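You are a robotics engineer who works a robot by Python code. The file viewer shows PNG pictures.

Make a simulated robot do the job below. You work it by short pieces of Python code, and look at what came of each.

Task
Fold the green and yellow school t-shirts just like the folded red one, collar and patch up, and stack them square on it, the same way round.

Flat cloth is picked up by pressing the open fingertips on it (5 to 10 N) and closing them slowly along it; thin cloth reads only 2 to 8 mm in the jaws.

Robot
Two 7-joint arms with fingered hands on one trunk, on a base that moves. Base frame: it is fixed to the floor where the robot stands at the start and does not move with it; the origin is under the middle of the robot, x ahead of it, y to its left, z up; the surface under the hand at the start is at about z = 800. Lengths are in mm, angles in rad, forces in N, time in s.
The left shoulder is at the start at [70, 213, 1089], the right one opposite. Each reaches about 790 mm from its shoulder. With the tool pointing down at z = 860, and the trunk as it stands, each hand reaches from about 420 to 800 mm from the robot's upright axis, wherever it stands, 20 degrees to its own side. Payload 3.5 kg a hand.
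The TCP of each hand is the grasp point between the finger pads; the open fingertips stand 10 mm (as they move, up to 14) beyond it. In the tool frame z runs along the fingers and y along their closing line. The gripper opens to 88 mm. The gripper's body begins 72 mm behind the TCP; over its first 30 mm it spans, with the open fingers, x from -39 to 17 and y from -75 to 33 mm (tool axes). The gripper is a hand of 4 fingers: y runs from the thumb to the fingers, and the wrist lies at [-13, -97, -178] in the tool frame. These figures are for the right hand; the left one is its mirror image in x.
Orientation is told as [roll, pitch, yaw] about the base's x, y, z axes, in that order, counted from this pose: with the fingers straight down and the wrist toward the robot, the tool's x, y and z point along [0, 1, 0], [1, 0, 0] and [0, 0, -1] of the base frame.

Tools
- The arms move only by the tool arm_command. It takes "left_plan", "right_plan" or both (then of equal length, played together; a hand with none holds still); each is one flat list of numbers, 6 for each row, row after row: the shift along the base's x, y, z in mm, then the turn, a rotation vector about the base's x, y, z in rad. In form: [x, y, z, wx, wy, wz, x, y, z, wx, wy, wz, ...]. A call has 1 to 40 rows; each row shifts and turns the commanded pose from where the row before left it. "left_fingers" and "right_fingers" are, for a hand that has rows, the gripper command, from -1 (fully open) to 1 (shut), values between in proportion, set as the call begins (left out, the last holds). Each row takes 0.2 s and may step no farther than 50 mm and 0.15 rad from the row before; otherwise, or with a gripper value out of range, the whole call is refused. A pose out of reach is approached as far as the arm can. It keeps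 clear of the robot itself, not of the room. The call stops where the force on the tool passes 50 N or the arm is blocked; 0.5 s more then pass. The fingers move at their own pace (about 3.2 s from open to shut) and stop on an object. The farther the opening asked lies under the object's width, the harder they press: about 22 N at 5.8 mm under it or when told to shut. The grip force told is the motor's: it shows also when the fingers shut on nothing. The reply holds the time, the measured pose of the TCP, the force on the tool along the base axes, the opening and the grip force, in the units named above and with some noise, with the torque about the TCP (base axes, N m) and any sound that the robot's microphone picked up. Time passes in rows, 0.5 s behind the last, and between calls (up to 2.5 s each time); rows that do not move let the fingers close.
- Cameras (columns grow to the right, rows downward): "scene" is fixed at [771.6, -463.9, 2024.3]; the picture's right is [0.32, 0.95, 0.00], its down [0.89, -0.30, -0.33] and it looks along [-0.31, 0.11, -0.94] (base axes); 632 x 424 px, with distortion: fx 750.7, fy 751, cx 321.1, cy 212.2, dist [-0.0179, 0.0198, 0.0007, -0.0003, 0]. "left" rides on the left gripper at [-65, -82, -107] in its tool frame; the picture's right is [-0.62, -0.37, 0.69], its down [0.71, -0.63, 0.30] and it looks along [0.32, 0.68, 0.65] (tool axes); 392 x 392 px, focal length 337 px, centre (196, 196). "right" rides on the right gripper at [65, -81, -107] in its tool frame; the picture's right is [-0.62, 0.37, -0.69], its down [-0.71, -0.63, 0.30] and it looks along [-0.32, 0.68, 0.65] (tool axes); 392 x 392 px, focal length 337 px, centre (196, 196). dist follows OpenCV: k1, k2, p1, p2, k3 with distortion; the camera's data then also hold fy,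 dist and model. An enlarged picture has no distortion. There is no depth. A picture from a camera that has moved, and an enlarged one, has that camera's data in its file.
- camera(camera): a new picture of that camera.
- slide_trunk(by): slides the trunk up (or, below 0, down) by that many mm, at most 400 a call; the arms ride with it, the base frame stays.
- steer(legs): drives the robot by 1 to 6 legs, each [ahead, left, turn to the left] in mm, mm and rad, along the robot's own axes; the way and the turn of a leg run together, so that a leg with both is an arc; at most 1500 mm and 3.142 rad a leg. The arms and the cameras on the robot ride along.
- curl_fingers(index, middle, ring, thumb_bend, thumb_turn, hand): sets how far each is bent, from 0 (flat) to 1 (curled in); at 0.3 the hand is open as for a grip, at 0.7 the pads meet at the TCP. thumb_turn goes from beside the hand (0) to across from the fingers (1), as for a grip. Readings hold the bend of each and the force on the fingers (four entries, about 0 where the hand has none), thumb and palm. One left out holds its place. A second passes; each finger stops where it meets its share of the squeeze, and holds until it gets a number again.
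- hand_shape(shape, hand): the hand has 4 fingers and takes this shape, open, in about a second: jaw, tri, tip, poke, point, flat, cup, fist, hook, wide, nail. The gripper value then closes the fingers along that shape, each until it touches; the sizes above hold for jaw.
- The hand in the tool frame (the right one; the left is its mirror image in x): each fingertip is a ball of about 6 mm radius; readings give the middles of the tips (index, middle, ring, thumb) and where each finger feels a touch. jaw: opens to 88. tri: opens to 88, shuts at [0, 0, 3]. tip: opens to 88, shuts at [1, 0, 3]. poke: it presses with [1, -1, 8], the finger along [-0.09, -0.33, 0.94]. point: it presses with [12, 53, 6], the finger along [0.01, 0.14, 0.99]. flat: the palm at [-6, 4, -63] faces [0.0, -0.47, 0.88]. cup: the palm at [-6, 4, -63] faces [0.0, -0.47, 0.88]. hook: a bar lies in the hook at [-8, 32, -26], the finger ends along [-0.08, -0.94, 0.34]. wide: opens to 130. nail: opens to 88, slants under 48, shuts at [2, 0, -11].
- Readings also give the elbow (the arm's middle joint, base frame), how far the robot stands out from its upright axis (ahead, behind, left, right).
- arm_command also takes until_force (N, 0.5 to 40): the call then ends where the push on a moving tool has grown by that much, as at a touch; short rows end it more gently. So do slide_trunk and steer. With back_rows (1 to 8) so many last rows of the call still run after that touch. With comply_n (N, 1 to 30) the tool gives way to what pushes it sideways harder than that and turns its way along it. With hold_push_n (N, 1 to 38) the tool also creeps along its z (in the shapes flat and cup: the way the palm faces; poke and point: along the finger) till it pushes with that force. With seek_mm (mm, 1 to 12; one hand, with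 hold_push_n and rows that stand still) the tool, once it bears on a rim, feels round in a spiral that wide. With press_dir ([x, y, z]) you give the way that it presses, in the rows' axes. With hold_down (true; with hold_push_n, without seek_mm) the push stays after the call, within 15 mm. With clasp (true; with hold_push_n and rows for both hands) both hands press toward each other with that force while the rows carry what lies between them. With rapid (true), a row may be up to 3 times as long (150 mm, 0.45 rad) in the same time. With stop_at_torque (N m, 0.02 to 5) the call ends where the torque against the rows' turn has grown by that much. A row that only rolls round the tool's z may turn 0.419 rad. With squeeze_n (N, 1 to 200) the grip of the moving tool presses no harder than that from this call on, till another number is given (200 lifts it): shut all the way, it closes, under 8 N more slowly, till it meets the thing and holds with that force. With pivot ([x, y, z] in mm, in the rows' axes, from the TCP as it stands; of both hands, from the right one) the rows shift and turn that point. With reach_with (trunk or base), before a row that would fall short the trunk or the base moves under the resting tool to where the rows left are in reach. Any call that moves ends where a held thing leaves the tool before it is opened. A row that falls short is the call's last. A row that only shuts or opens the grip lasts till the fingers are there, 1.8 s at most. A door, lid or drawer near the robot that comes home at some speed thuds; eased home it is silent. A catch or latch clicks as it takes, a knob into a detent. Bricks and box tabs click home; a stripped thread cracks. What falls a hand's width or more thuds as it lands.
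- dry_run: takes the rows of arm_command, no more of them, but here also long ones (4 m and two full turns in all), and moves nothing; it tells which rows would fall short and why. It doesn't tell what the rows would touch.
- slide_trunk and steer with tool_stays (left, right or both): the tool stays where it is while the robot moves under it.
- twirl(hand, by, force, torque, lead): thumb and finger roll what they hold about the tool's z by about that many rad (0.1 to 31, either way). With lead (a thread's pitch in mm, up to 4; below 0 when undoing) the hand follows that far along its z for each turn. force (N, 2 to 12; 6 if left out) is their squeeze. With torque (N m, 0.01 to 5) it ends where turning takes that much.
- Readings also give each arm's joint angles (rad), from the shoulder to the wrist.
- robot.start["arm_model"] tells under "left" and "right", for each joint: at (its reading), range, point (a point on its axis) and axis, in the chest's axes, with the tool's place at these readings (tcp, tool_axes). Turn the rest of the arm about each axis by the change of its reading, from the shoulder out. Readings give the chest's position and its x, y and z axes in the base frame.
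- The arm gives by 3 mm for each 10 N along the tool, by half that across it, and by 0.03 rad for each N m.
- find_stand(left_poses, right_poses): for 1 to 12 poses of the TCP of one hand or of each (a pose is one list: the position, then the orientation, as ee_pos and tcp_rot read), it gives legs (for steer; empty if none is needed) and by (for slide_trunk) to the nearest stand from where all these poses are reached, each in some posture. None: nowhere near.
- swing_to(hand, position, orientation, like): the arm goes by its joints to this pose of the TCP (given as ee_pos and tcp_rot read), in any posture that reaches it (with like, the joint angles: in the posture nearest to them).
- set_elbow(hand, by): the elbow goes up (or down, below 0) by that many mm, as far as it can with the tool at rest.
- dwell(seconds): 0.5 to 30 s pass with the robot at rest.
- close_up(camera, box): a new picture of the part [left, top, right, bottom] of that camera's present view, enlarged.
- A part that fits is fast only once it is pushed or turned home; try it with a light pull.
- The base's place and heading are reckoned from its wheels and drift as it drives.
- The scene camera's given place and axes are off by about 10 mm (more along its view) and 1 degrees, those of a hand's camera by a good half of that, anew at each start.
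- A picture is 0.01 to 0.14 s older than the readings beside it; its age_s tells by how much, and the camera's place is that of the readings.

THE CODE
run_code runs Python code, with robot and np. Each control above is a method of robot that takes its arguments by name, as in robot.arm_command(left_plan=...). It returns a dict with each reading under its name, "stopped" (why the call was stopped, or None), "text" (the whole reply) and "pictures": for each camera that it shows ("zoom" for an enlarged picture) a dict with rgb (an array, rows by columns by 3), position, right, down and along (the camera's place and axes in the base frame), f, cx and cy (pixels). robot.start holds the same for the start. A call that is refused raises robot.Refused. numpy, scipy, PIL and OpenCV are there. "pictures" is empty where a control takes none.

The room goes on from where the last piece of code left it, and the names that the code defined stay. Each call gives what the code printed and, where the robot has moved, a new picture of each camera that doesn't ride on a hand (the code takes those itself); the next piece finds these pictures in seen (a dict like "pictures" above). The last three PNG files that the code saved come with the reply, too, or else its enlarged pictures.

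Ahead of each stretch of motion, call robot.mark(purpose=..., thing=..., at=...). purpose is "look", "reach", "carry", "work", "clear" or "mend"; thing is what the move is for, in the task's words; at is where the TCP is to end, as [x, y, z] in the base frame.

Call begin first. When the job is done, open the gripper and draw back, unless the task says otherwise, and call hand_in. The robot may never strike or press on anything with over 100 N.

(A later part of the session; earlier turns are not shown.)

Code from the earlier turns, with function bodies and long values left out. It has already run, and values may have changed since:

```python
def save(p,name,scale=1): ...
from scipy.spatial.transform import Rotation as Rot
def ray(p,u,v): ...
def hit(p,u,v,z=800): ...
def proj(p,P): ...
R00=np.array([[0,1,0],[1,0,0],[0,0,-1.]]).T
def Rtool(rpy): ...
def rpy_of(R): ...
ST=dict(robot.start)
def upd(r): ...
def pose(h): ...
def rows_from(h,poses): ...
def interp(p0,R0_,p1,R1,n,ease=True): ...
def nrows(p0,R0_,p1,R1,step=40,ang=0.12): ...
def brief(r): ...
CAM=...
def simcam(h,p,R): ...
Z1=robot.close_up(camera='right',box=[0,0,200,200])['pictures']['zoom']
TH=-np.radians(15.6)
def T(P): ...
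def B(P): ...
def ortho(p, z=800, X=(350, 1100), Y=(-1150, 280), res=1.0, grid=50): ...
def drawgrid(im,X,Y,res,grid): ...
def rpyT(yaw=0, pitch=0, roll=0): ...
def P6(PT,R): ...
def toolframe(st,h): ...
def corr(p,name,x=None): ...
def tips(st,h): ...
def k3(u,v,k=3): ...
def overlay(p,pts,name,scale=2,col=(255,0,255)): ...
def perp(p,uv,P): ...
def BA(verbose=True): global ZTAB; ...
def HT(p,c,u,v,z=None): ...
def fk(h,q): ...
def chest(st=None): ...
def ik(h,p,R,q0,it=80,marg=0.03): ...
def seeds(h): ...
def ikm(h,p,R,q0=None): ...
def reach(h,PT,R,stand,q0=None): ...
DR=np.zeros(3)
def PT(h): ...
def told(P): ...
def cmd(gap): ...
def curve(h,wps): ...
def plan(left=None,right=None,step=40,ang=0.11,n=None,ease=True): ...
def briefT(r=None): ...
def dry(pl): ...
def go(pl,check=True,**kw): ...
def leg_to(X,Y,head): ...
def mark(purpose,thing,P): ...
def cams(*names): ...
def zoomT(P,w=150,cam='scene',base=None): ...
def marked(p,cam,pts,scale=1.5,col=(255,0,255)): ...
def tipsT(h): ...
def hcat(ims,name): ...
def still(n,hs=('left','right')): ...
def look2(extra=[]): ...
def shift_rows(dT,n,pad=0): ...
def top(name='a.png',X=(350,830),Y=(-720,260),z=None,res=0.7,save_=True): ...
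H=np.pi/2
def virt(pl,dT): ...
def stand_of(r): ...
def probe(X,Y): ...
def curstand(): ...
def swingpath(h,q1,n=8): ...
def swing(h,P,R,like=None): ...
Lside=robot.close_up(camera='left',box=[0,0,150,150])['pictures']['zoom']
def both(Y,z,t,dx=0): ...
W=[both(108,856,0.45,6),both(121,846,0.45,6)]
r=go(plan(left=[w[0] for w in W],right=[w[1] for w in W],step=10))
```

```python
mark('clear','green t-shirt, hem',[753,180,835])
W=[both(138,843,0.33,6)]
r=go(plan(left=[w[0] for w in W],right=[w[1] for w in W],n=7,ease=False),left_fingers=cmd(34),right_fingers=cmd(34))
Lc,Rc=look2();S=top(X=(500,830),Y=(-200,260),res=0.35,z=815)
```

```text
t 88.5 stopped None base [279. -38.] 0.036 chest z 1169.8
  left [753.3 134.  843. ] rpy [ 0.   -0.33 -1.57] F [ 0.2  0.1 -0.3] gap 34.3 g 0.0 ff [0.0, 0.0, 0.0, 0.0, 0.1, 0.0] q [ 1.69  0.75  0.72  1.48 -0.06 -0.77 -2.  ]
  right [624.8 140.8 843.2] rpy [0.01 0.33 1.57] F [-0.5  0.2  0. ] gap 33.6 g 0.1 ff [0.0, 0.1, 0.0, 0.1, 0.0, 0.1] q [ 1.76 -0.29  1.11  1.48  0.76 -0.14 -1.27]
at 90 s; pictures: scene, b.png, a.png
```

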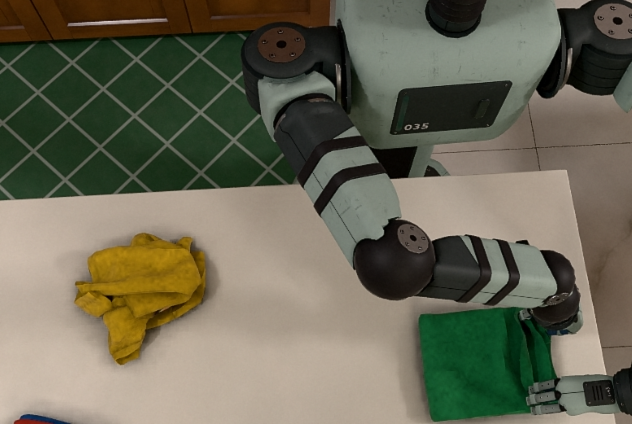

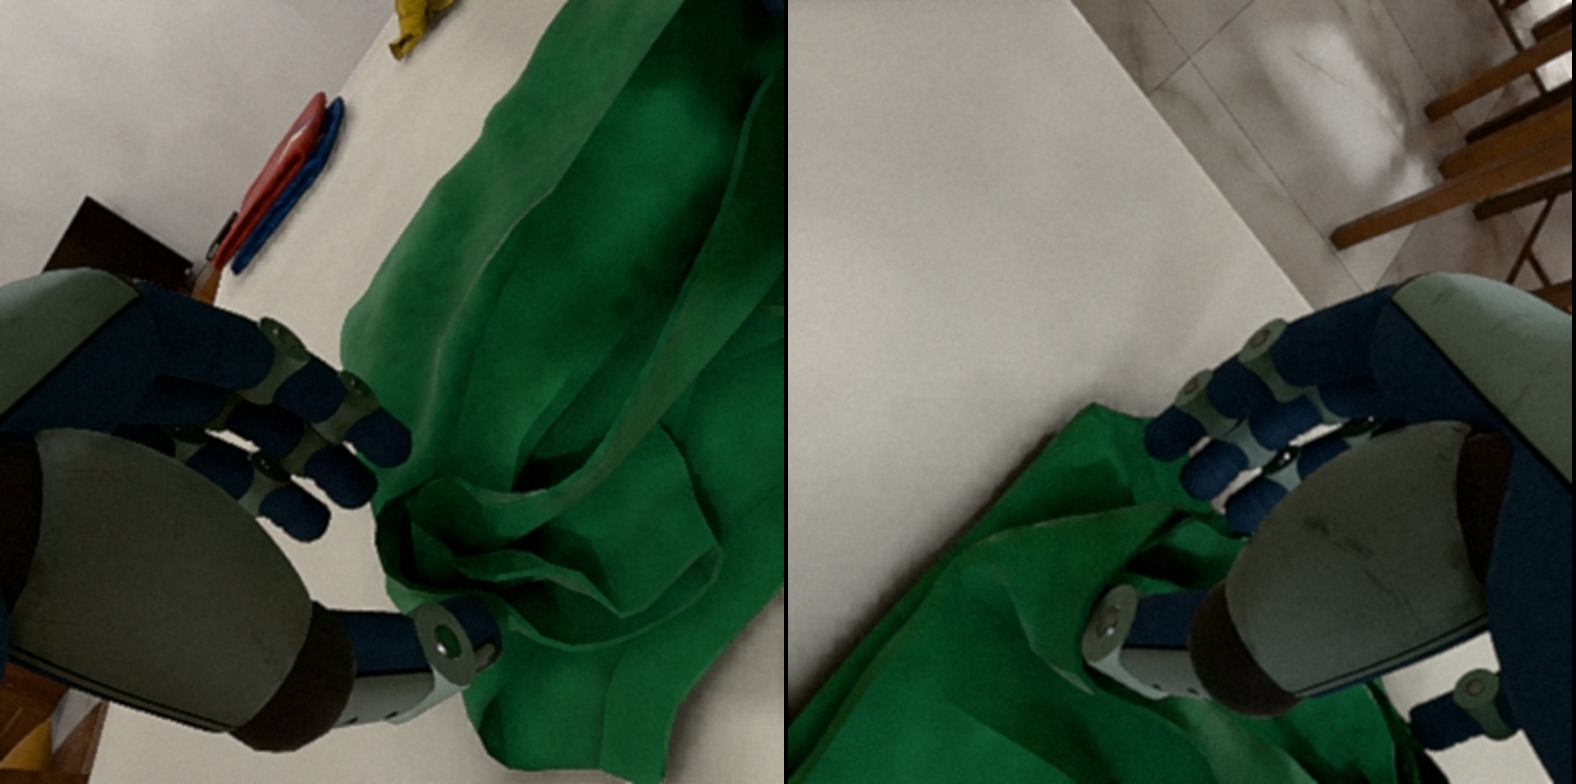

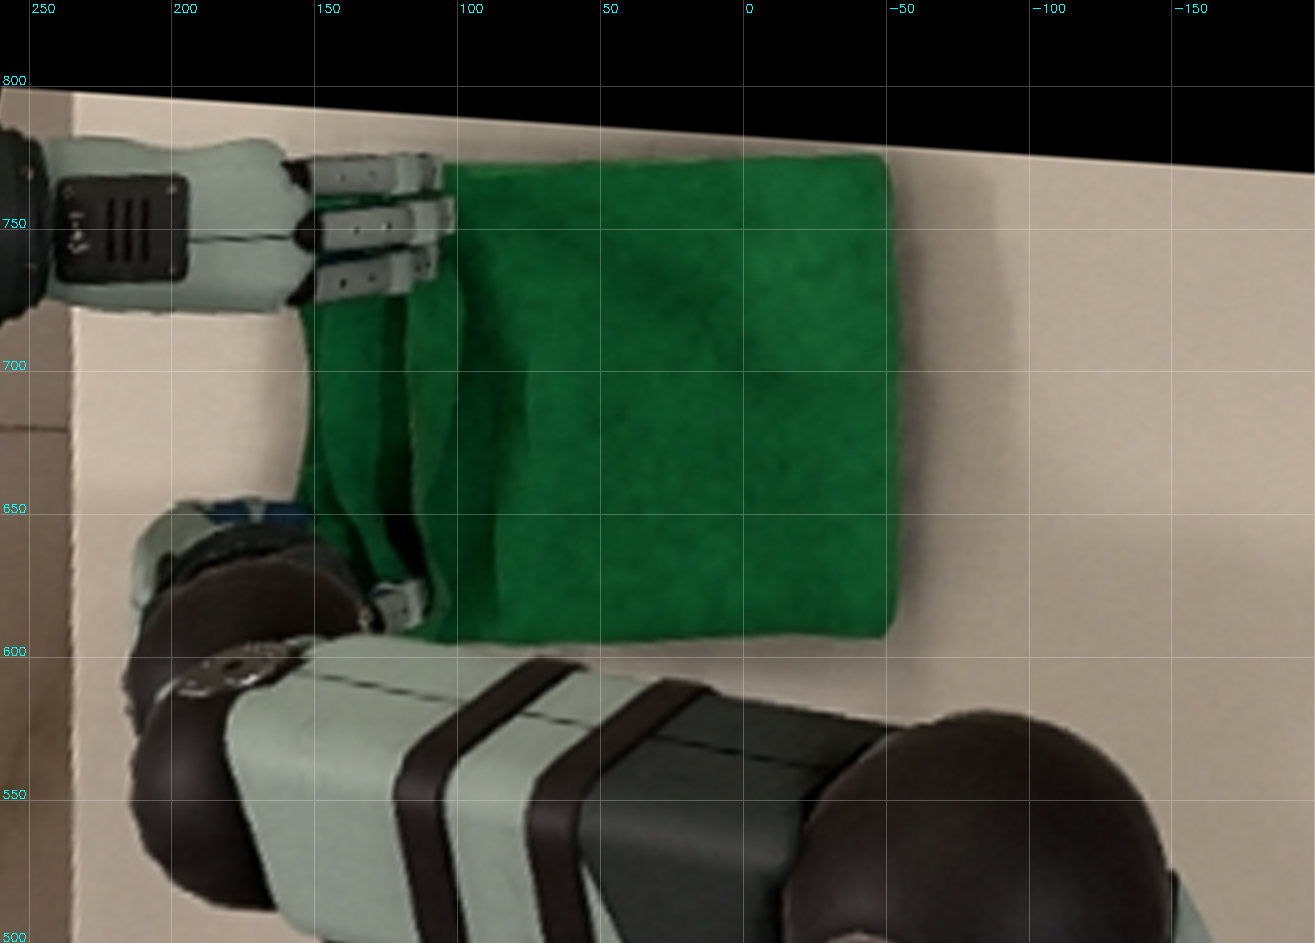

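```python
mark('work','green t-shirt, smooth the hem',[745,182,834])
Lw=[([750,140,835],rpyT(-H,-0.15)),([745,165,831],rpyT(-H,-0.05)),([745,186,830],rpyT(-H,0)),([745,180,880],rpyT(-H,0))]
Rw=[([625,150,836],rpyT(H,0.18)),([625,170,831],rpyT(H,0.08)),([625,188,830],rpyT(H,0)),([620,150,885],rpyT(H*0.9,0))]
r=go(plan(left=Lw,right=Rw,step=14))
Lc,Rc=look2();S=top(X=(500,830),Y=(-200,260),res=0.35,z=815)
```

```text
t 92.5 stopped None base [279. -38.] 0.036 chest z 1171.0
  left [744.3 180.4 880.1] rpy [ 0.    0.   -1.57] F [-0.2 -0.1  0.2] gap 34.3 g 0.1 ff [0.0, 0.1, 0.0, 0.2, 0.0, 0.1] q [ 2.02  0.72  0.56  1.66  0.25 -0.64 -2.03]
  right [620.2 149.5 883.9] rpy [-0.   -0.01  1.41] F [-0.2  0.2  0.3] gap 33.6 g 0.0 ff [0.0, 0.0, 0.1, 0.0, 0.0, 0.0] q [ 1.72 -0.02  1.2   1.81  0.58  0.22 -1.18]
at 92 s; pictures: scene, b.png, a.png
```

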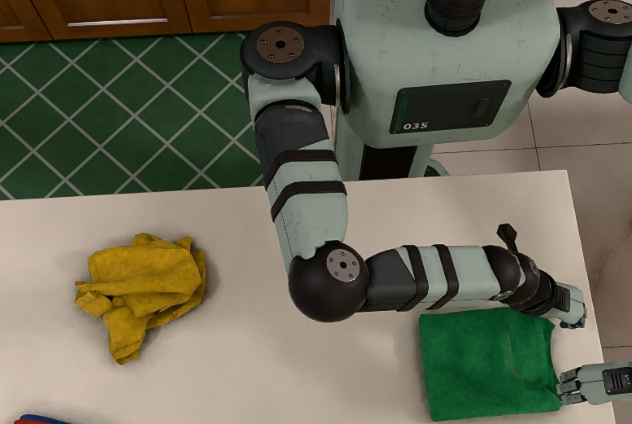

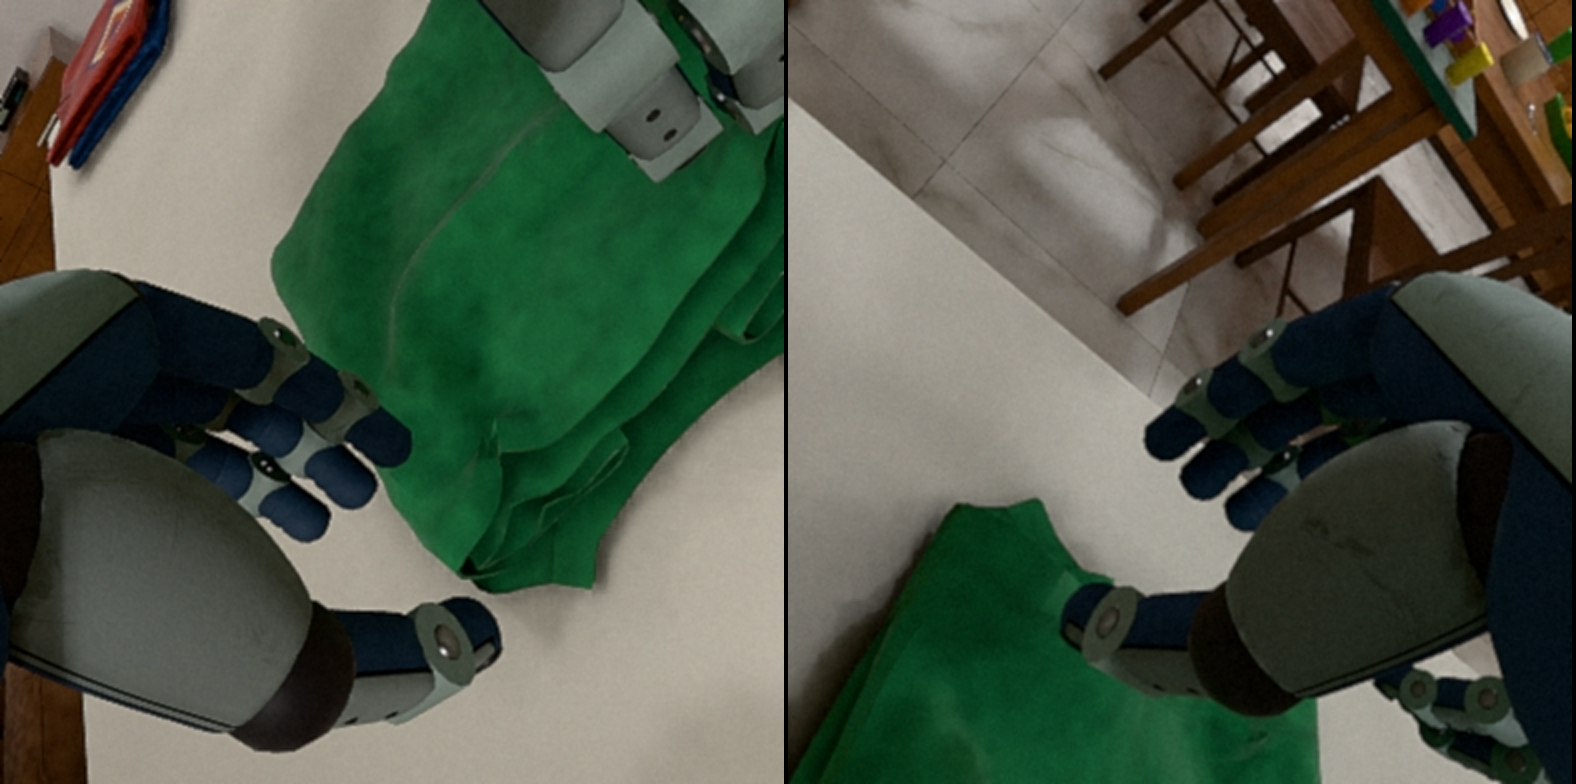

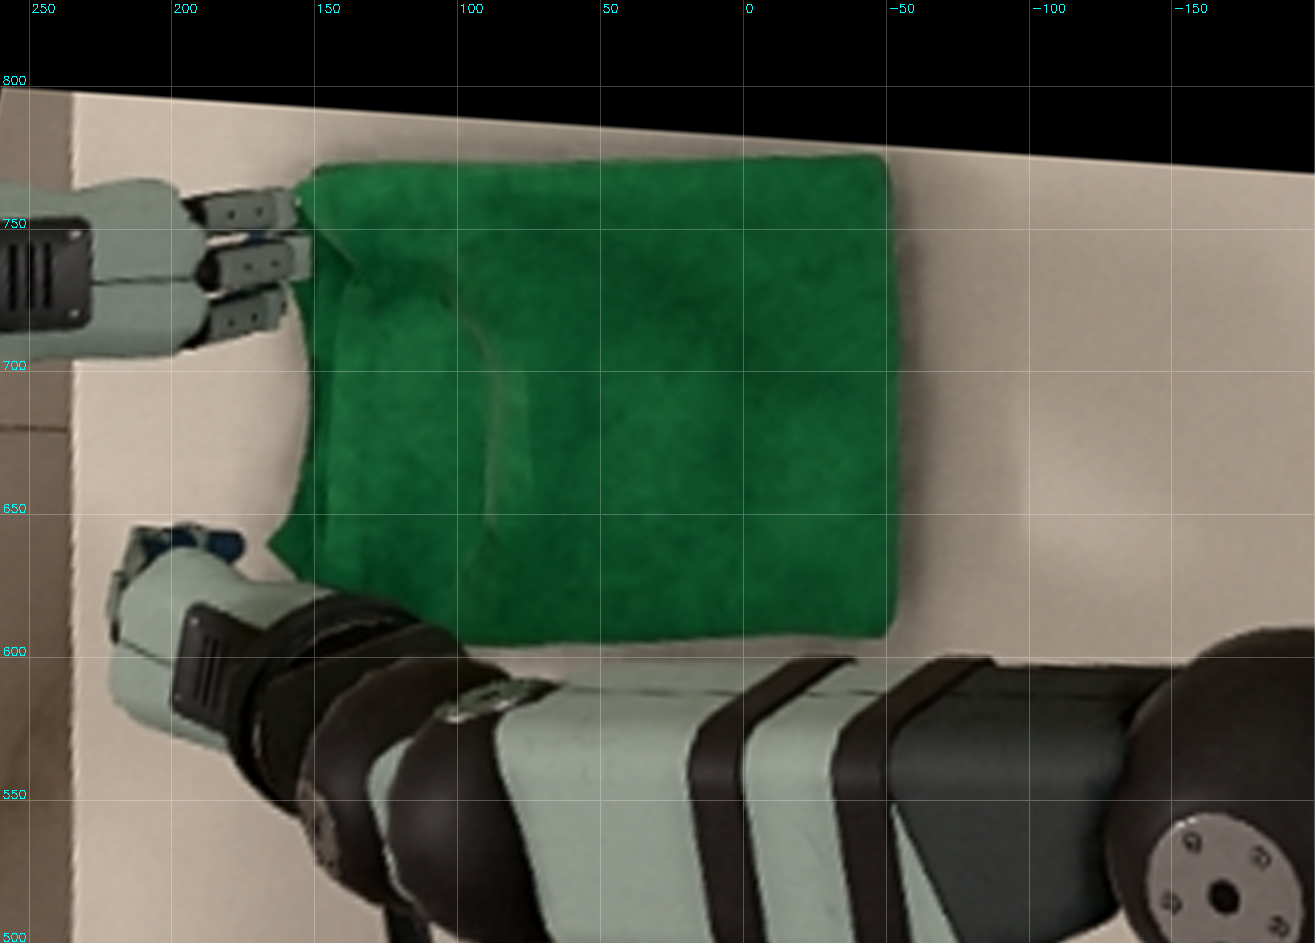

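```python
def tcam(p,c,dr=None):
    q=corr(p,c)
    if c!='scene': q['position']=q['position']+B(np.array(DR if dr is None else dr,float))
    return q
def tri(obs):
    A=np.zeros((3,3));b=np.zeros(3)
    for p,uv in obs:
        d=ray(p,*uv);d/=np.linalg.norm(d);M=np.eye(3)-np.outer(d,d);A+=M;b+=M@p['position']
    P=np.linalg.solve(A,b);return T(P).round(1),[round(float(np.linalg.norm(perp(p,uv,P))),1) for p,uv in obs]
cA=tcam(Z1,'right',[0,0,0]);cB=tcam(Lside,'left',[1,6,0])
for nm,a,b in[('patch',(380,438),(405,515)),('bottom',(312,578),(552,300)),('top',(462,312),(255,715)),('NL',(62,408),(555,612)),('NR',(552,708),(550,68)),('neckR',(640,243),(131,668))]:
    print(nm,tri([(cA,k3(*a,2)),(cB,k3(*b,2.5))]))
def Rh(h,yaw,toe=0,lean=0,pitch=0):
    s=1 if h=='left' else -1
    return (Rot.from_euler('z',TH+yaw)*Rot.from_euler('y',pitch)*Rot.from_euler('x',-s*lean)*Rot.from_euler('z',-s*toe)).as_matrix()@R00
for h in('left','right'): print(h,T(Rh(h,0,0.2,0.15)@CAM[h][0]).round())
for stand in [(270,-70,-0.5,1170),(270,-50,-0.35,1170),(270,-50,-0.7,1170)]:
    for h,X in(('left',751),('right',631)):
        for z in(815,1080):
            q,e,pts=reach(h,[X,-35,z],Rh(h,-H,0.2,0.15),stand);print(stand,h,z,round(e,1),q.round(2))
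```

```text
patch (array([ 818.5, -612.9,  834.6]), [2.3, 2.3])
bottom (array([ 762.9, -597.8,  835.5]), [4.0, 4.0])
top (array([ 881.1, -636.3,  833.7]), [1.7, 1.7])
NL (array([ 791.6, -522.3,  830.5]), [3.7, 3.7])
NR (array([ 741.4, -684.7,  836.6]), [1.9, 1.9])
neckR (array([ 917.6, -693.9,  853.6]), [9.2, 9.3])
left [-93. -31. 113.]
right [-92.  31. 113.]
(270, -70, -0.5, 1170) left 815 0.0 [ 1.76  1.11  0.79  1.74  0.47 -0.49 -2.08]
(270, -70, -0.5, 1170) left 1080 0.0 [ 2.43  1.16  0.99  1.84  1.1  -0.83 -1.88]
(270, -70, -0.5, 1170) right 815 41.5 [ 0.56 -0.37  1.67  1.37  0.17  1.98 -0.7 ]
(270, -70, -0.5, 1170) right 1080 85.6 [ 2.94 -0.37  1.38  1.81  0.89 -0.72  1.57]
(270, -50, -0.35, 1170) left 815 0.3 [ 1.71  0.79  0.82  1.61  0.37 -0.54 -1.97]
(270, -50, -0.35, 1170) left 1080 0.0 [ 2.3   0.87  1.    1.72  0.83 -0.88 -1.76]
(270, -50, -0.35, 1170) right 815 84.8 [ 1.6  -0.37  1.17  1.6   1.44  0.22  1.44]
(270, -50, -0.35, 1170) right 1080 62.1 [ 2.94 -0.37  1.26  1.84  0.92 -0.79  1.6 ]
(270, -50, -0.7, 1170) left 815 0.0 [ 1.82  1.43  0.79  1.85  0.58 -0.41 -2.14]
(270, -50, -0.7, 1170) left 1080 0.3 [ 2.53  1.45  1.1   1.93  1.42 -0.72 -1.9 ]
(270, -50, -0.7, 1170) right 815 47.1 [ 0.59 -0.37  1.49  1.47 -0.06  1.98 -0.92]
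(270, -50, -0.7, 1170) right 1080 94.6 [ 2.94 -0.37  1.47  1.81  0.87 -0.62  1.47]
at 92 s; pictures: none, as the robot has not moved
```

```python
import itertools
print('same way')
for X,Y,hd in itertools.product((150,225),(0,80),(-0.5,-0.2,0.1)):
    stand=(X,Y,hd,1170);o=[]
    for h,XX in(('left',751),('right',631)):
        for z in(815,1050):
            q,e,pts=reach(h,[XX,-35,z],Rh(h,-H,0.2,0.15),stand);o.append(round(e))
    print(stand,o,q.round(2))
SA=-np.radians(14.5);ax=np.array([np.cos(SA),np.sin(SA),0]);lat=np.array([-np.sin(SA),np.cos(SA),0]);F0=np.array([763,-603,0.])
def SP(a,l,z): return F0+a*ax+l*lat+[0,0,z]
print('opposed')
for stand in [(300,-530,0.2,1170),(300,-530,0.45,1170),(340,-480,0.2,1170),(340,-480,0,1170),(300,-530,0.2,1250)]:
    for h,l,yaw,sg in(('left',60,SA,-1),('right',-60,SA+np.pi,1)):
        q=None
        for a,z,t in[(215,1050,0.5),(120,1020,0.5),(25,875,0.55)]:
            q,e,pts=reach(h,SP(a,l,z),rpyT(yaw,sg*t),stand,q);print(stand,h,a,round(e,1),q.round(2))
```

```text
same way
(150, 0, -0.5, 1170) [0, 0, 34, 82] [ 2.22 -0.37  1.38  1.39  1.44 -0.15  1.  ]
(150, 0, -0.2, 1170) [3, 0, 42, 36] [ 2.34 -0.37  1.06  1.4   1.44 -0.46  1.14]
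(150, 0, 0.1, 1170) [57, 36, 0, 0] [ 2.51 -0.37  0.67  1.59  1.21 -0.77  1.36]
(150, 80, -0.5, 1170) [0, 0, 49, 46] [ 2.26 -0.37  1.23  1.35  1.44 -0.22  0.92]
(150, 80, -0.2, 1170) [23, 2, 6, 0] [ 2.36 -0.37  0.89  1.4   1.44 -0.53  1.05]
(150, 80, 0.1, 1170) [80, 64, 0, 0] [ 2.7  -0.37  0.38  1.89  0.72 -0.72  1.53]
(225, 0, -0.5, 1170) [0, 0, 80, 63] [ 2.38 -0.37  1.41  1.63  1.44 -0.34  1.22]
(225, 0, -0.2, 1170) [0, 0, 40, 21] [ 2.48 -0.37  1.17  1.66  1.44 -0.58  1.36]
(225, 0, 0.1, 1170) [0, 0, 0, 0] [ 2.74 -0.37  0.8   1.92  1.   -0.83  1.67]
(225, 80, -0.5, 1170) [0, 0, 43, 25] [ 2.42 -0.37  1.26  1.62  1.44 -0.38  1.15]
(225, 80, -0.2, 1170) [0, 0, 4, 0] [ 2.68 -0.37  0.89  1.86  1.09 -0.66  1.44]
(225, 80, 0.1, 1170) [23, 3, 0, 0] [ 2.92 -0.37  0.53  2.18  0.61 -0.71  1.73]
opposed
(300, -530, 0.2, 1170) left 215 0.1 [ 1.92 -0.37  0.92  0.85  0.47  0.21 -0.54]
(300, -530, 0.2, 1170) left 120 0.0 [ 2.05 -0.17  0.99  1.5   0.58  0.58 -0.34]
(300, -530, 0.2, 1170) left 25 0.0 [ 1.8  -0.23  0.76  1.77  0.5   1.12 -0.2 ]
(300, -530, 0.2, 1170) right 215 0.2 [ 1.92  0.28  0.02  0.43 -1.03 -1.67 -1.9 ]
(300, -530, 0.2, 1170) right 120 0.0 [ 2.14 -0.25 -0.92  1.28 -1.44 -0.73 -1.96]
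(300, -530, 0.2, 1170) right 25 0.2 [ 2.21 -0.34 -0.4   1.94 -0.61 -0.37 -2.48]
(300, -530, 0.45, 1170) left 215 51.3 [ 1.45 -0.37  1.73  0.84  0.36  0.5  -1.59]
(300, -530, 0.45, 1170) left 120 0.0 [ 1.4  -0.29  1.75  1.2   0.52  0.81 -1.47]
(300, -530, 0.45, 1170) left 25 0.1 [ 1.3  -0.1   1.16  1.58 -0.1   1.   -1.49]
(300, -530, 0.45, 1170) right 215 0.1 [ 2.15  0.38 -0.71  0.8  -1.44 -1.17 -1.77]
(300, -530, 0.45, 1170) right 120 0.0 [ 2.13 -0.15 -1.22  1.6  -1.44 -0.64 -2.21]
(300, -530, 0.45, 1170) right 25 0.1 [ 1.97 -0.37 -0.95  2.12 -1.05 -0.18 -2.52]
(340, -480, 0.2, 1170) left 215 0.3 [ 1.82 -0.37  1.28  0.91  0.65  0.47 -0.77]
(340, -480, 0.2, 1170) left 120 0.0 [ 1.83 -0.18  1.35  1.5   0.87  0.8  -0.47]
(340, -480, 0.2, 1170) left 25 0.0 [ 1.58 -0.22  1.04  1.76  0.81  1.27 -0.26]
(340, -480, 0.2, 1170) right 215 0.1 [ 2.1   0.23 -0.5   0.75 -1.42 -1.25 -1.79]
(340, -480, 0.2, 1170) right 120 0.0 [ 2.15 -0.32 -1.1   1.57 -1.44 -0.65 -2.24]
(340, -480, 0.2, 1170) right 25 0.0 [ 2.19 -0.36 -0.57  2.13 -0.72 -0.25 -2.65]
(340, -480, 0, 1170) left 215 0.2 [ 2.05 -0.19  0.94  1.25  0.67  0.43 -0.29]
(340, -480, 0, 1170) left 120 0.1 [ 2.11 -0.12  1.02  1.72  0.91  0.69  0.02]
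(340, -480, 0, 1170) left 25 0.2 [ 1.37 -0.01  1.27  1.83  1.44  1.46  0.11]
(340, -480, 0, 1170) right 215 0.1 [ 1.92  0.14  0.05  0.44 -1.02 -1.66 -1.98]
(340, -480, 0, 1170) right 120 0.0 [ 2.16 -0.37 -0.85  1.29 -1.44 -0.73 -2.03]
(340, -480, 0, 1170) right 25 0.0 [ 2.27 -0.37 -0.24  1.97 -0.5  -0.38 -2.61]
(300, -530, 0.2, 1250) left 215 0.2 [ 1.71 -0.37  0.92  0.79  0.39  0.33 -0.67]
(300, -530, 0.2, 1250) left 120 0.0 [ 1.82 -0.17  0.95  1.44  0.46  0.73 -0.5 ]
(300, -530, 0.2, 1250) left 25 0.0 [ 1.57 -0.26  0.58  1.58  0.14  1.16 -0.48]
(300, -530, 0.2, 1250) right 215 0.2 [ 1.8   0.25 -0.19  0.44 -1.13 -1.4  -1.87]
(300, -530, 0.2, 1250) right 120 0.0 [ 1.91 -0.33 -1.08  1.3  -1.44 -0.47 -2.  ]
(300, -530, 0.2, 1250) right 25 0.1 [ 1.95 -0.35 -0.45  1.81 -0.62 -0.22 -2.43]
at 92 s; pictures: none, as the robot has not moved
```

```python
for stand in [curstand(),(270,-20,0.15,1170),(270,-20,0.3,1170),(250,0,0.2,1170)]:
    for h,XX in(('left',751),('right',631)):
        q=ST[h+'_joint angles']
        for z in(815,950,1060):
            q,e,pts=reach(h,[XX,-35,z],Rh(h,-H,0.2,0.15),stand,q);print(np.round(stand,2),h,z,round(e,1),q.round(2))
pl=plan(left=[([748,80,900],Rh('left',-H,0.1,0.07)),([751,-36,860],Rh('left',-H,0.2,0.15))],right=[([590,20,900],rpyT(0)),([631,-36,860],Rh('right',-H,0.2,0.15))])
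print(dry(pl))
```

```text
[ 2.7988e+02 -3.2320e+01  4.0000e-02  1.1710e+03] left 815 0.1 [ 1.63  0.11  0.79  1.18  0.21 -0.76 -1.81]
[ 2.7988e+02 -3.2320e+01  4.0000e-02  1.1710e+03] left 950 0.0 [ 1.93  0.21  0.89  1.38  0.31 -0.85 -1.68]
[ 2.7988e+02 -3.2320e+01  4.0000e-02  1.1710e+03] left 1060 0.4 [ 2.13  0.23  0.97  1.37  0.38 -1.03 -1.59]
[ 2.7988e+02 -3.2320e+01  4.0000e-02  1.1710e+03] right 815 25.0 [ 1.75 -0.37  0.94  1.74  1.44 -0.13  1.9 ]
[ 2.7988e+02 -3.2320e+01  4.0000e-02  1.1710e+03] right 950 10.0 [ 2.22 -0.37  1.13  1.9   1.44 -0.51  1.87]
[ 2.7988e+02 -3.2320e+01  4.0000e-02  1.1710e+03] right 1060 0.1 [ 2.6  -0.36  1.18  1.85  1.44 -0.82  1.62]
[ 2.70e+02 -2.00e+01  1.50e-01  1.17e+03] left 815 0.3 [ 1.56 -0.13  0.79  0.89  0.23 -0.92 -1.81]
[ 2.70e+02 -2.00e+01  1.50e-01  1.17e+03] left 950 0.1 [ 1.87 -0.02  0.92  1.13  0.32 -0.98 -1.7 ]
[ 2.70e+02 -2.00e+01  1.50e-01  1.17e+03] left 1060 0.0 [ 2.06 -0.    1.    1.11  0.37 -1.15 -1.61]
[ 2.70e+02 -2.00e+01  1.50e-01  1.17e+03] right 815 1.6 [ 1.76 -0.37  0.85  1.76  1.44 -0.21  2.  ]
[ 2.70e+02 -2.00e+01  1.50e-01  1.17e+03] right 950 0.1 [ 2.21 -0.28  1.07  1.99  1.44 -0.52  1.94]
[ 2.70e+02 -2.00e+01  1.50e-01  1.17e+03] right 1060 0.1 [ 2.58 -0.22  1.12  1.98  1.44 -0.8   1.7 ]
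[ 2.70e+02 -2.00e+01  3.00e-01  1.17e+03] left 815 5.0 [ 1.47 -0.37  0.64  0.59  0.03 -1.09 -1.66]
[ 2.70e+02 -2.00e+01  3.00e-01  1.17e+03] left 950 0.2 [ 1.82 -0.28  0.81  0.86  0.07 -1.14 -1.54]
[ 2.70e+02 -2.00e+01  3.00e-01  1.17e+03] left 1060 0.0 [ 2.01 -0.25  0.92  0.85  0.11 -1.3  -1.44]
[ 2.70e+02 -2.00e+01  3.00e-01  1.17e+03] right 815 0.1 [ 1.77 -0.24  0.82  1.91  1.4  -0.21  2.15]
[ 2.70e+02 -2.00e+01  3.00e-01  1.17e+03] right 950 0.1 [ 2.19 -0.13  1.05  2.14  1.44 -0.52  2.09]
[ 2.70e+02 -2.00e+01  3.00e-01  1.17e+03] right 1060 0.1 [ 2.57 -0.08  1.1   2.13  1.44 -0.82  1.83]
[2.50e+02 0.00e+00 2.00e-01 1.17e+03] left 815 0.4 [ 1.39 -0.37  0.63  0.39  0.05 -1.18 -1.65]
[2.50e+02 0.00e+00 2.00e-01 1.17e+03] left 950 0.0 [ 1.8  -0.23  0.81  0.83  0.13 -1.14 -1.56]
[2.50e+02 0.00e+00 2.00e-01 1.17e+03] left 1060 0.0 [ 1.99 -0.21  0.91  0.81  0.17 -1.3  -1.47]
[2.50e+02 0.00e+00 2.00e-01 1.17e+03] right 815 0.0 [ 1.77 -0.26  0.81  1.83  1.41 -0.17  2.  ]
[2.50e+02 0.00e+00 2.00e-01 1.17e+03] right 950 0.1 [ 2.19 -0.16  1.01  2.05  1.44 -0.47  1.94]
[2.50e+02 0.00e+00 2.00e-01 1.17e+03] right 1060 0.1 [ 2.56 -0.11  1.05  2.05  1.44 -0.75  1.69]
right hand would fall short: row 16, 17, 18, 19, 20, 21, 22, 23, 24, 25, 26, 27, 28, 29, 30 (row 16: the arm would meet the robot's body; short by 7.0 mm and 0.105 rad; no clear posture reaches the last pose from here; it does with the base 71.0 mm ahead and 71.0 to the left; it does with the tool turned by [0.262, -0.017, 0.035] rad about the base axes; with reach_with the robot looks for a place from which the rows are in reach)
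left fingertips at the last pose, as now bent (base frame): [[696.0, -260.0, 858.0], [708.0, -267.0, 856.0], [721.0, -273.0, 857.0], [722.0, -221.0, 857.0]]
right fingertips at the last pose, as now bent (base frame): [[599.0, -233.0, 858.0], [585.0, -232.0, 857.0], [571.0, -232.0, 858.0], [598.0, -187.0, 857.0]]
False
at 92 s; pictures: scene
```

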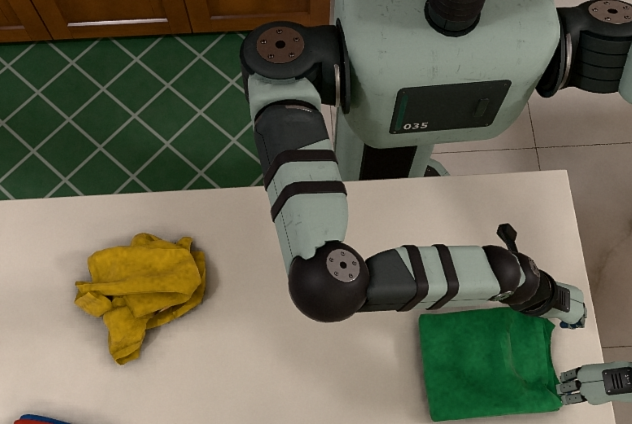

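```python
def reach_m(h,PT_,R,stand,q0,marg):
    Rc=Rot.from_euler('z',TH+stand[2]).as_matrix();c=B([stand[0],stand[1],stand[3]])
    return ik(h,Rc.T@(B(PT_)-c),Rc.T@R,q0,it=40,marg=marg)
res=[]
for (X,Y),hd in itertools.product([(350,-400),(350,-460),(300,-530),(300,-460)],(-0.15,0,0.15,0.3)):
    stand=(X,Y,hd,1170);o=[]
    for h,l,yaw,sg,q in(('left',60,SA,-1,[1.9,-0.1,1,1.3,0.6,0.5,-0.3]),('right',-60,SA+np.pi,1,[2.1,0,-0.6,1,-1.1,-1,-2])):
        for a,z,t in[(200,1050,0.7),(120,1010,0.7),(25,875,0.7)]:
            q,e,pts=reach_m(h,SP(a,l,z),rpyT(yaw,sg*t),stand,q,0.15);o.append(round(e))
    print(stand,o,q.round(2))
```

```text
(350, -400, -0.15, 1170) [0, 0, 0, 0, 0, 2] [ 2.29 -0.25 -0.13  2.   -0.26 -0.24 -2.85]
(350, -400, 0, 1170) [0, 0, 0, 0, 0, 2] [ 2.27 -0.25 -0.37  2.12 -0.43 -0.14 -2.85]
(350, -400, 0.15, 1170) [27, 0, 7, 0, 0, 8] [ 2.19 -0.25 -0.62  2.22 -0.61 -0.05 -2.85]
(350, -400, 0.3, 1170) [84, 32, 10, 0, 0, 17] [ 2.01 -0.25 -0.93  2.28 -0.86  0.01 -2.85]
(350, -460, -0.15, 1170) [0, 0, 44, 0, 0, 0] [ 2.33 -0.25  0.11  2.01 -0.08 -0.24 -2.76]
(350, -460, 0, 1170) [0, 0, 0, 0, 0, 0] [ 2.34 -0.25 -0.11  2.14 -0.23 -0.15 -2.73]
(350, -460, 0.15, 1170) [0, 0, 0, 0, 0, 0] [ 2.3  -0.25 -0.34  2.25 -0.4  -0.05 -2.75]
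(350, -460, 0.3, 1170) [28, 0, 0, 0, 0, 0] [ 2.21 -0.25 -0.63  2.36 -0.62  0.05 -2.82]
(300, -530, -0.15, 1170) [0, 0, 0, 0, 26, 84] [ 1.47 -0.25 -0.15  0.18 -1.32 -1.46 -1.45]
(300, -530, 0, 1170) [0, 0, 0, 0, 0, 0] [ 2.28 -0.25  0.12  1.88 -0.05 -0.33 -2.6 ]
(300, -530, 0.15, 1170) [0, 0, 0, 0, 0, 0] [ 2.3  -0.25 -0.11  2.02 -0.23 -0.23 -2.56]
(300, -530, 0.3, 1170) [0, 0, 0, 0, 0, 0] [ 2.28 -0.25 -0.34  2.15 -0.4  -0.13 -2.56]
(300, -460, -0.15, 1170) [0, 0, 0, 0, 20, 0] [ 2.25 -0.25  0.07  1.79 -0.09 -0.38 -2.76]
(300, -460, 0, 1170) [0, 0, 0, 0, 0, 0] [ 2.27 -0.25 -0.15  1.93 -0.27 -0.28 -2.71]
(300, -460, 0.15, 1170) [0, 0, 0, 0, 0, 0] [ 2.25 -0.23 -0.37  2.06 -0.42 -0.18 -2.71]
(300, -460, 0.3, 1170) [56, 0, 0, 0, 0, 0] [ 2.18 -0.22 -0.64  2.17 -0.61 -0.08 -2.74]
at 92 s; pictures: none, as the robot has not moved
```

```python
mark('reach','green t-shirt, the fold of the packet',[750,-41,815])
r=go(plan(left=[([750,60,885],rpyT(-H)),([750,-41,858],rpyT(-H))],right=[([626,50,885],rpyT(H)),([630,-41,858],rpyT(H))],step=35))
Lc,Rc=look2([[774,-53,812],[607,-53,812]]);S=top(X=(500,830),Y=(-200,260),res=0.35,z=815)
```

```text
t 95.3 stopped None base [279. -38.] 0.036 chest z 1170.3
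  left [750.2 -41.1 857.8] rpy [-0.   -0.   -1.57] F [ 0.3  0.1 -0.7] gap 34.3 g 0.1 ff [0.1, 0.1, 0.1, 0.0, 0.1, 0.1] q [ 1.8   0.24  0.84  1.55  0.24 -0.37 -1.66]
  right [629.7 -41.5 858.8] rpy [0.   0.   1.57] F [-0.  -0.2  0.3] gap 33.6 g 0.0 ff [0.0, 0.0, 0.0, 0.0, 0.0, 0.0] q [ 1.76  0.59  0.98  2.15  0.43  0.06 -1.68]
at 95 s; pictures: scene, b.png, a.png
```

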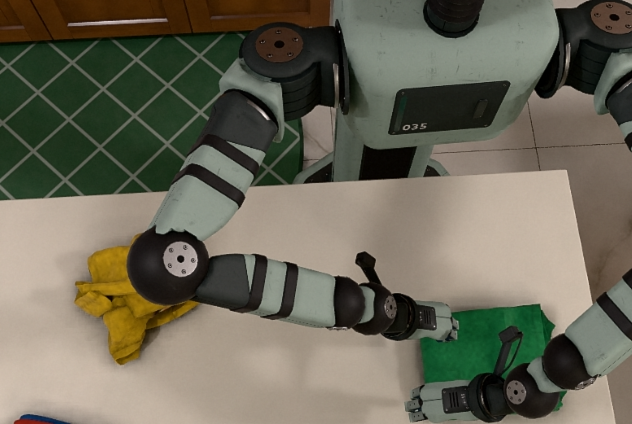

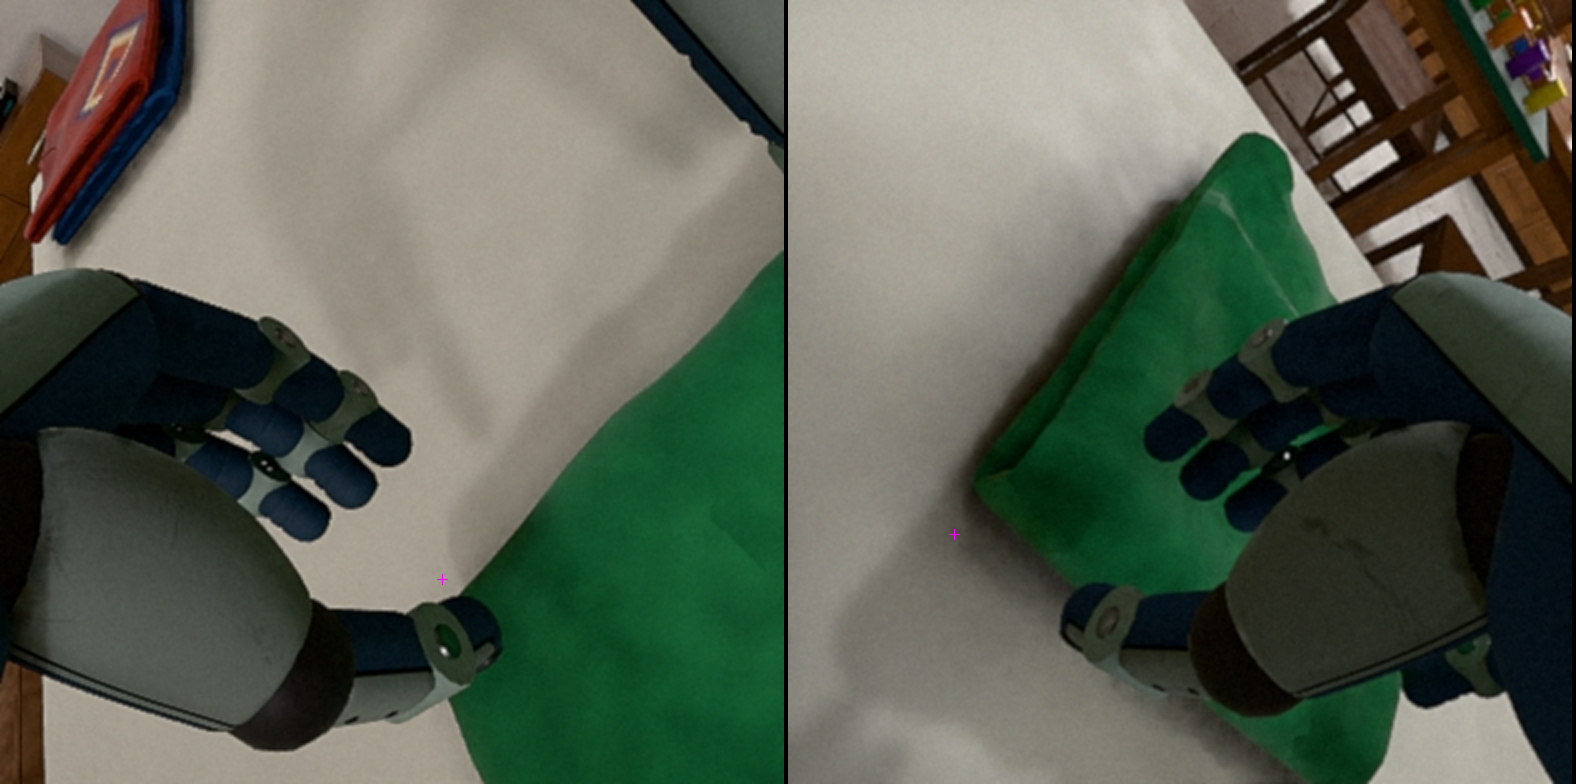

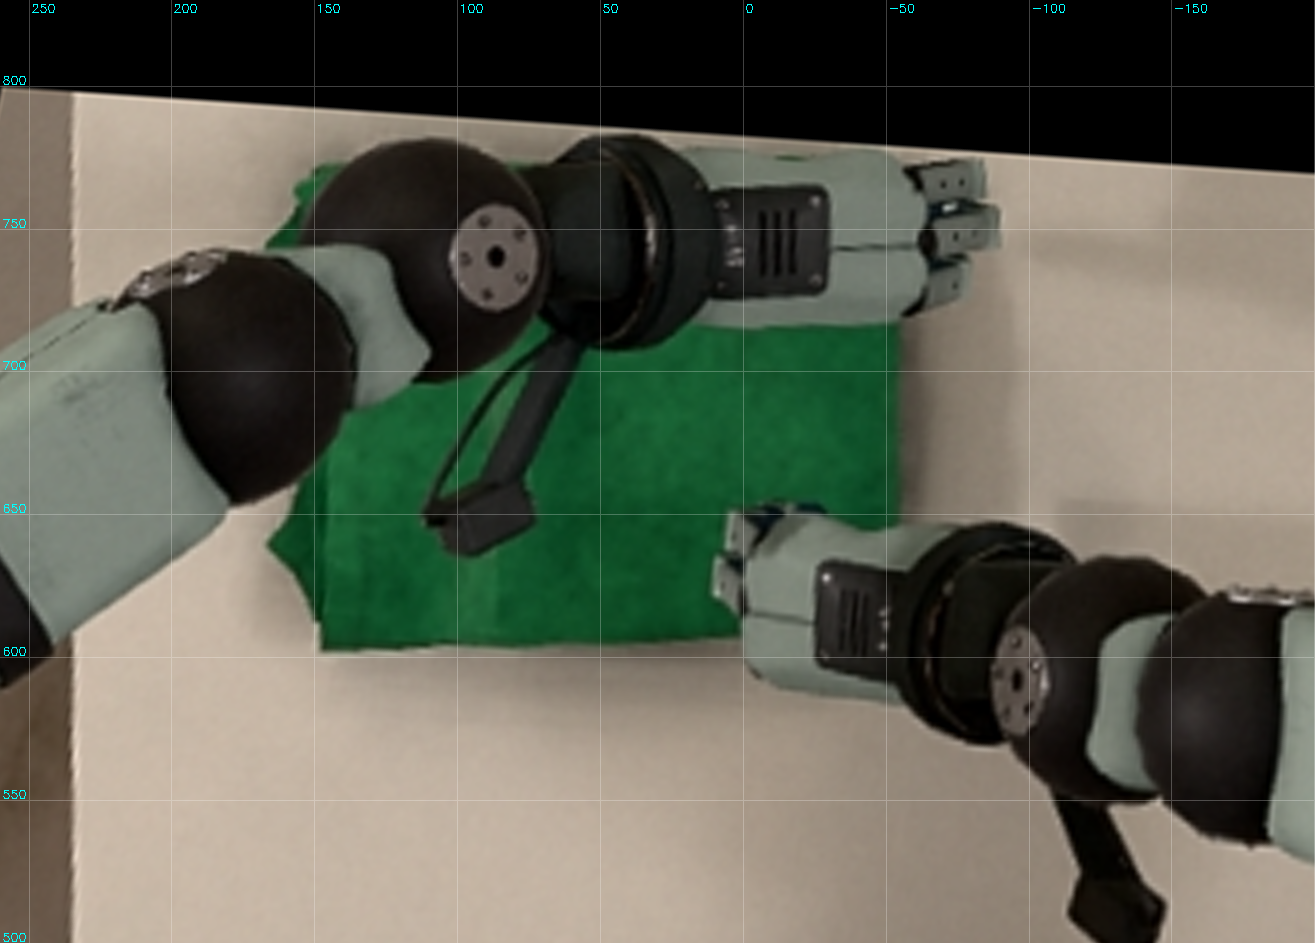

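```python
def HH(p,c,u,v,z,k=2): return T(hit(tcam(p,c),*k3(u,v,k),z))
e1=HH(Lc,'left',470,586,815);e2=HH(Lc,'left',620,408,815);e3=HH(Rc,'right',975-788,485,810);e4=HH(Rc,'right',1070-788,587,809)
print(e1.round(),e2.round(),e3.round(),e4.round())
dy=-53-np.mean([e1[1],e2[1],e3[1],e4[1]]);dx=607-e3[0]
DR[:]+=[np.clip(dx,-4,4),dy,0];print(DR)
r=go(plan(left=[([750,-39,820],rpyT(-H))],right=[([630,-39,820],rpyT(H))],step=12),check=False)
r=go(still(7),check=False,hold_push_n=6)
Lc,Rc=look2()
```

```text
[766. -44. 815.] [706. -51. 815.] [604. -39. 810.] [643. -42. 809.]
[ 3.84430459 -3.1865529   0.        ]
t 96.5 stopped None base [279. -38.] 0.036 chest z 1171.7
  left [750.1 -39.1 819.8] rpy [-0.   -0.   -1.57] F [ 0.1 -0.1  0.5] gap 34.0 g 0.0 ff [0.0, 0.0, 0.0, 0.0, 0.0, 0.0] q [ 1.72  0.24  0.8   1.52  0.18 -0.34 -1.71]
  right [630.1 -38.7 820.5] rpy [-0.01 -0.    1.57] F [ 0.1 -0.7  1.4] gap 33.4 g 0.1 ff [0.0, 0.0, 0.0, 0.0, 0.0, 0.0] q [ 1.64  0.53  0.96  2.07  0.38  0.13 -1.76]
t 98.7 stopped None base [279. -38.] 0.036 chest z 1171.4
  left [749.8 -39.8 816.4] rpy [ 0.    0.   -1.57] F [0.2 0.2 5.9] gap 34.0 g 0.0 ff [0.0, 0.0, 0.0, 0.0, 0.0, 0.0] q [ 1.72  0.23  0.79  1.5   0.18 -0.34 -1.72]
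  right [629.9 -38.3 817.4] rpy [-0.   -0.    1.57] F [-0.  -0.9  6.3] gap 33.6 g 0.1 ff [0.0, 0.1, 0.0, 0.1, 0.0, 0.0] q [ 1.63  0.53  0.96  2.06  0.37  0.13 -1.77]
at 99 s; pictures: scene, b.png
```

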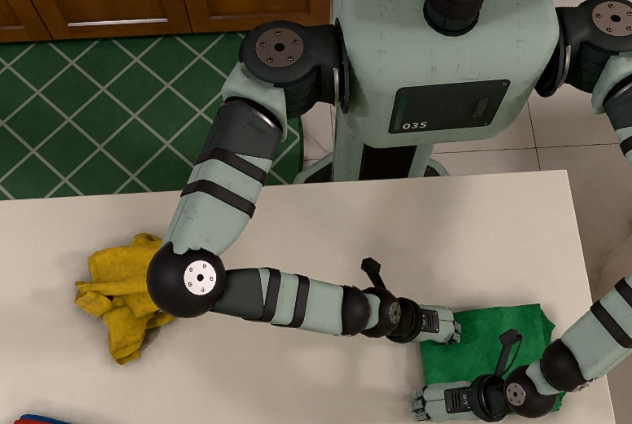

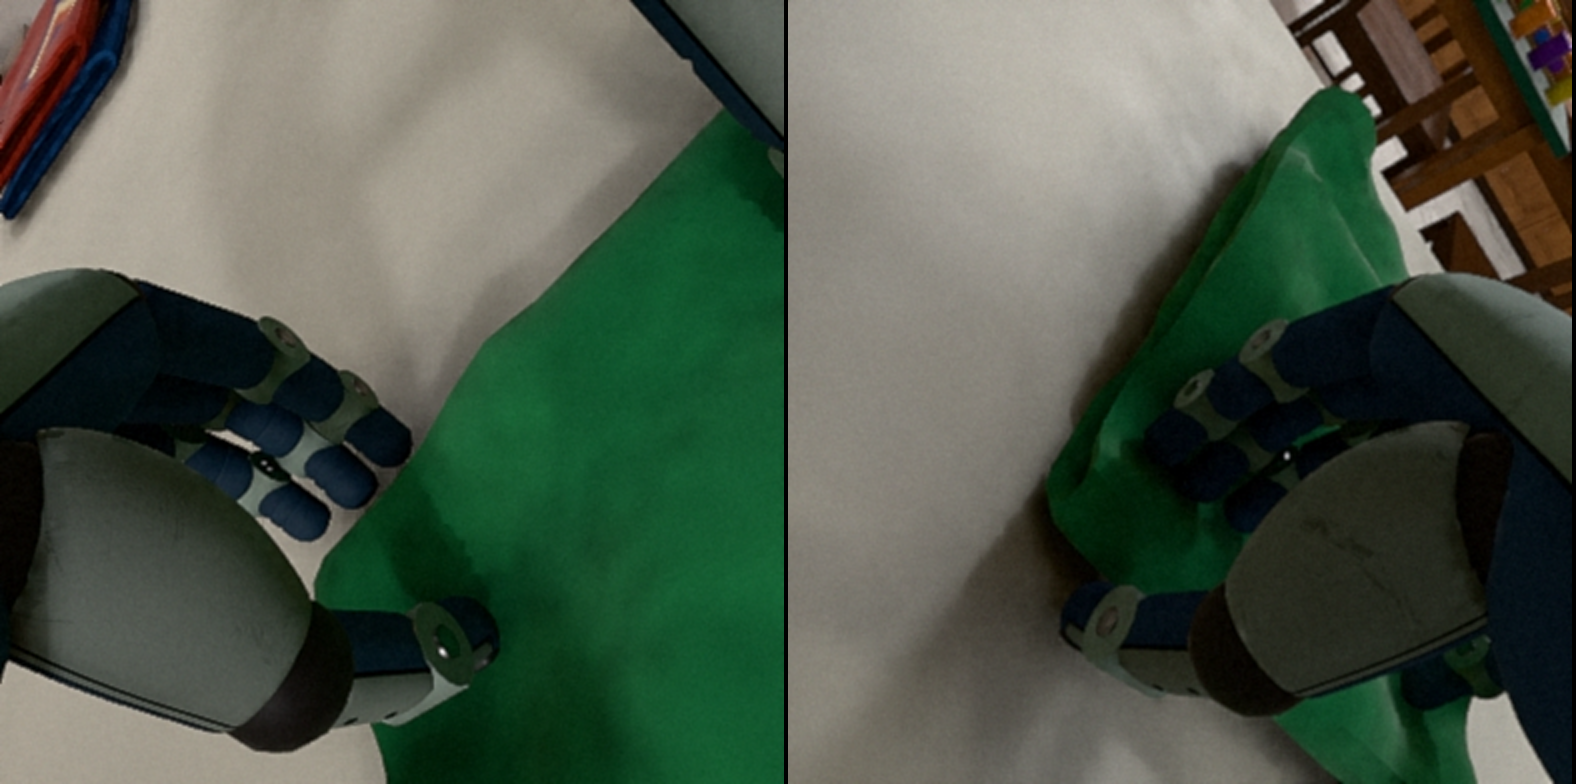

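```python
r=go(dict(left_plan=shift_rows([0,13,0],5,5),right_plan=shift_rows([0,15,0],5,5)),check=False,hold_push_n=6,left_fingers=1,right_fingers=1)
Lc,Rc=cams('left','right');hcat([marked(Lc,'left',[],2),marked(Rc,'right',[],2)],'c.png')
mark('carry','green t-shirt, onto the red one',[790,-610,872])
a,b=PT('left'),PT('right')
r=go(plan(left=[(a+[0,8,55],None)],right=[(b+[0,8,55],None)],step=15))
Lc,Rc=look2();S=top(X=(500,830),Y=(-200,260),res=0.35,z=815)
```

```text
t 101.2 stopped None base [279. -38.] 0.036 chest z 1171.4
  left [749.5 -27.3 817.2] rpy [ 0.    0.   -1.57] F [-0.9 -1.8  5.3] gap 0.0 g 22.0 ff [0.1, 0.0, 0.1, 0.0, 0.1, 0.0] q [ 1.73  0.26  0.78  1.52  0.18 -0.34 -1.73]
  right [630.  -23.7 818.2] rpy [-0.01 -0.    1.57] F [ 1.1 -0.4  4.5] gap 0.0 g 22.0 ff [0.0, 0.1, 0.0, 0.1, 0.0, 0.0] q [ 1.63  0.48  0.97  2.04  0.38  0.14 -1.73]
t 104.9 stopped None base [279. -38.] 0.036 chest z 1171.4
  left [749.6 -17.8 869.2] rpy [-0.    0.01 -1.57] F [-0.6 -0.1  0. ] gap 0.0 g 21.9 ff [0.0, 0.0, 0.1, 0.0, 0.0, 0.0] q [ 1.87  0.31  0.79  1.63  0.21 -0.38 -1.68]
  right [629.5 -15.  870.9] rpy [-0.01  0.    1.57] F [ 0.3 -0.   0.2] gap 0.0 g 22.4 ff [0.1, 0.1, 0.0, 0.1, 0.0, 0.1] q [ 1.77  0.47  1.03  2.13  0.45  0.1  -1.58]
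at 105 s; pictures: scene, c.png, b.png, a.png
```

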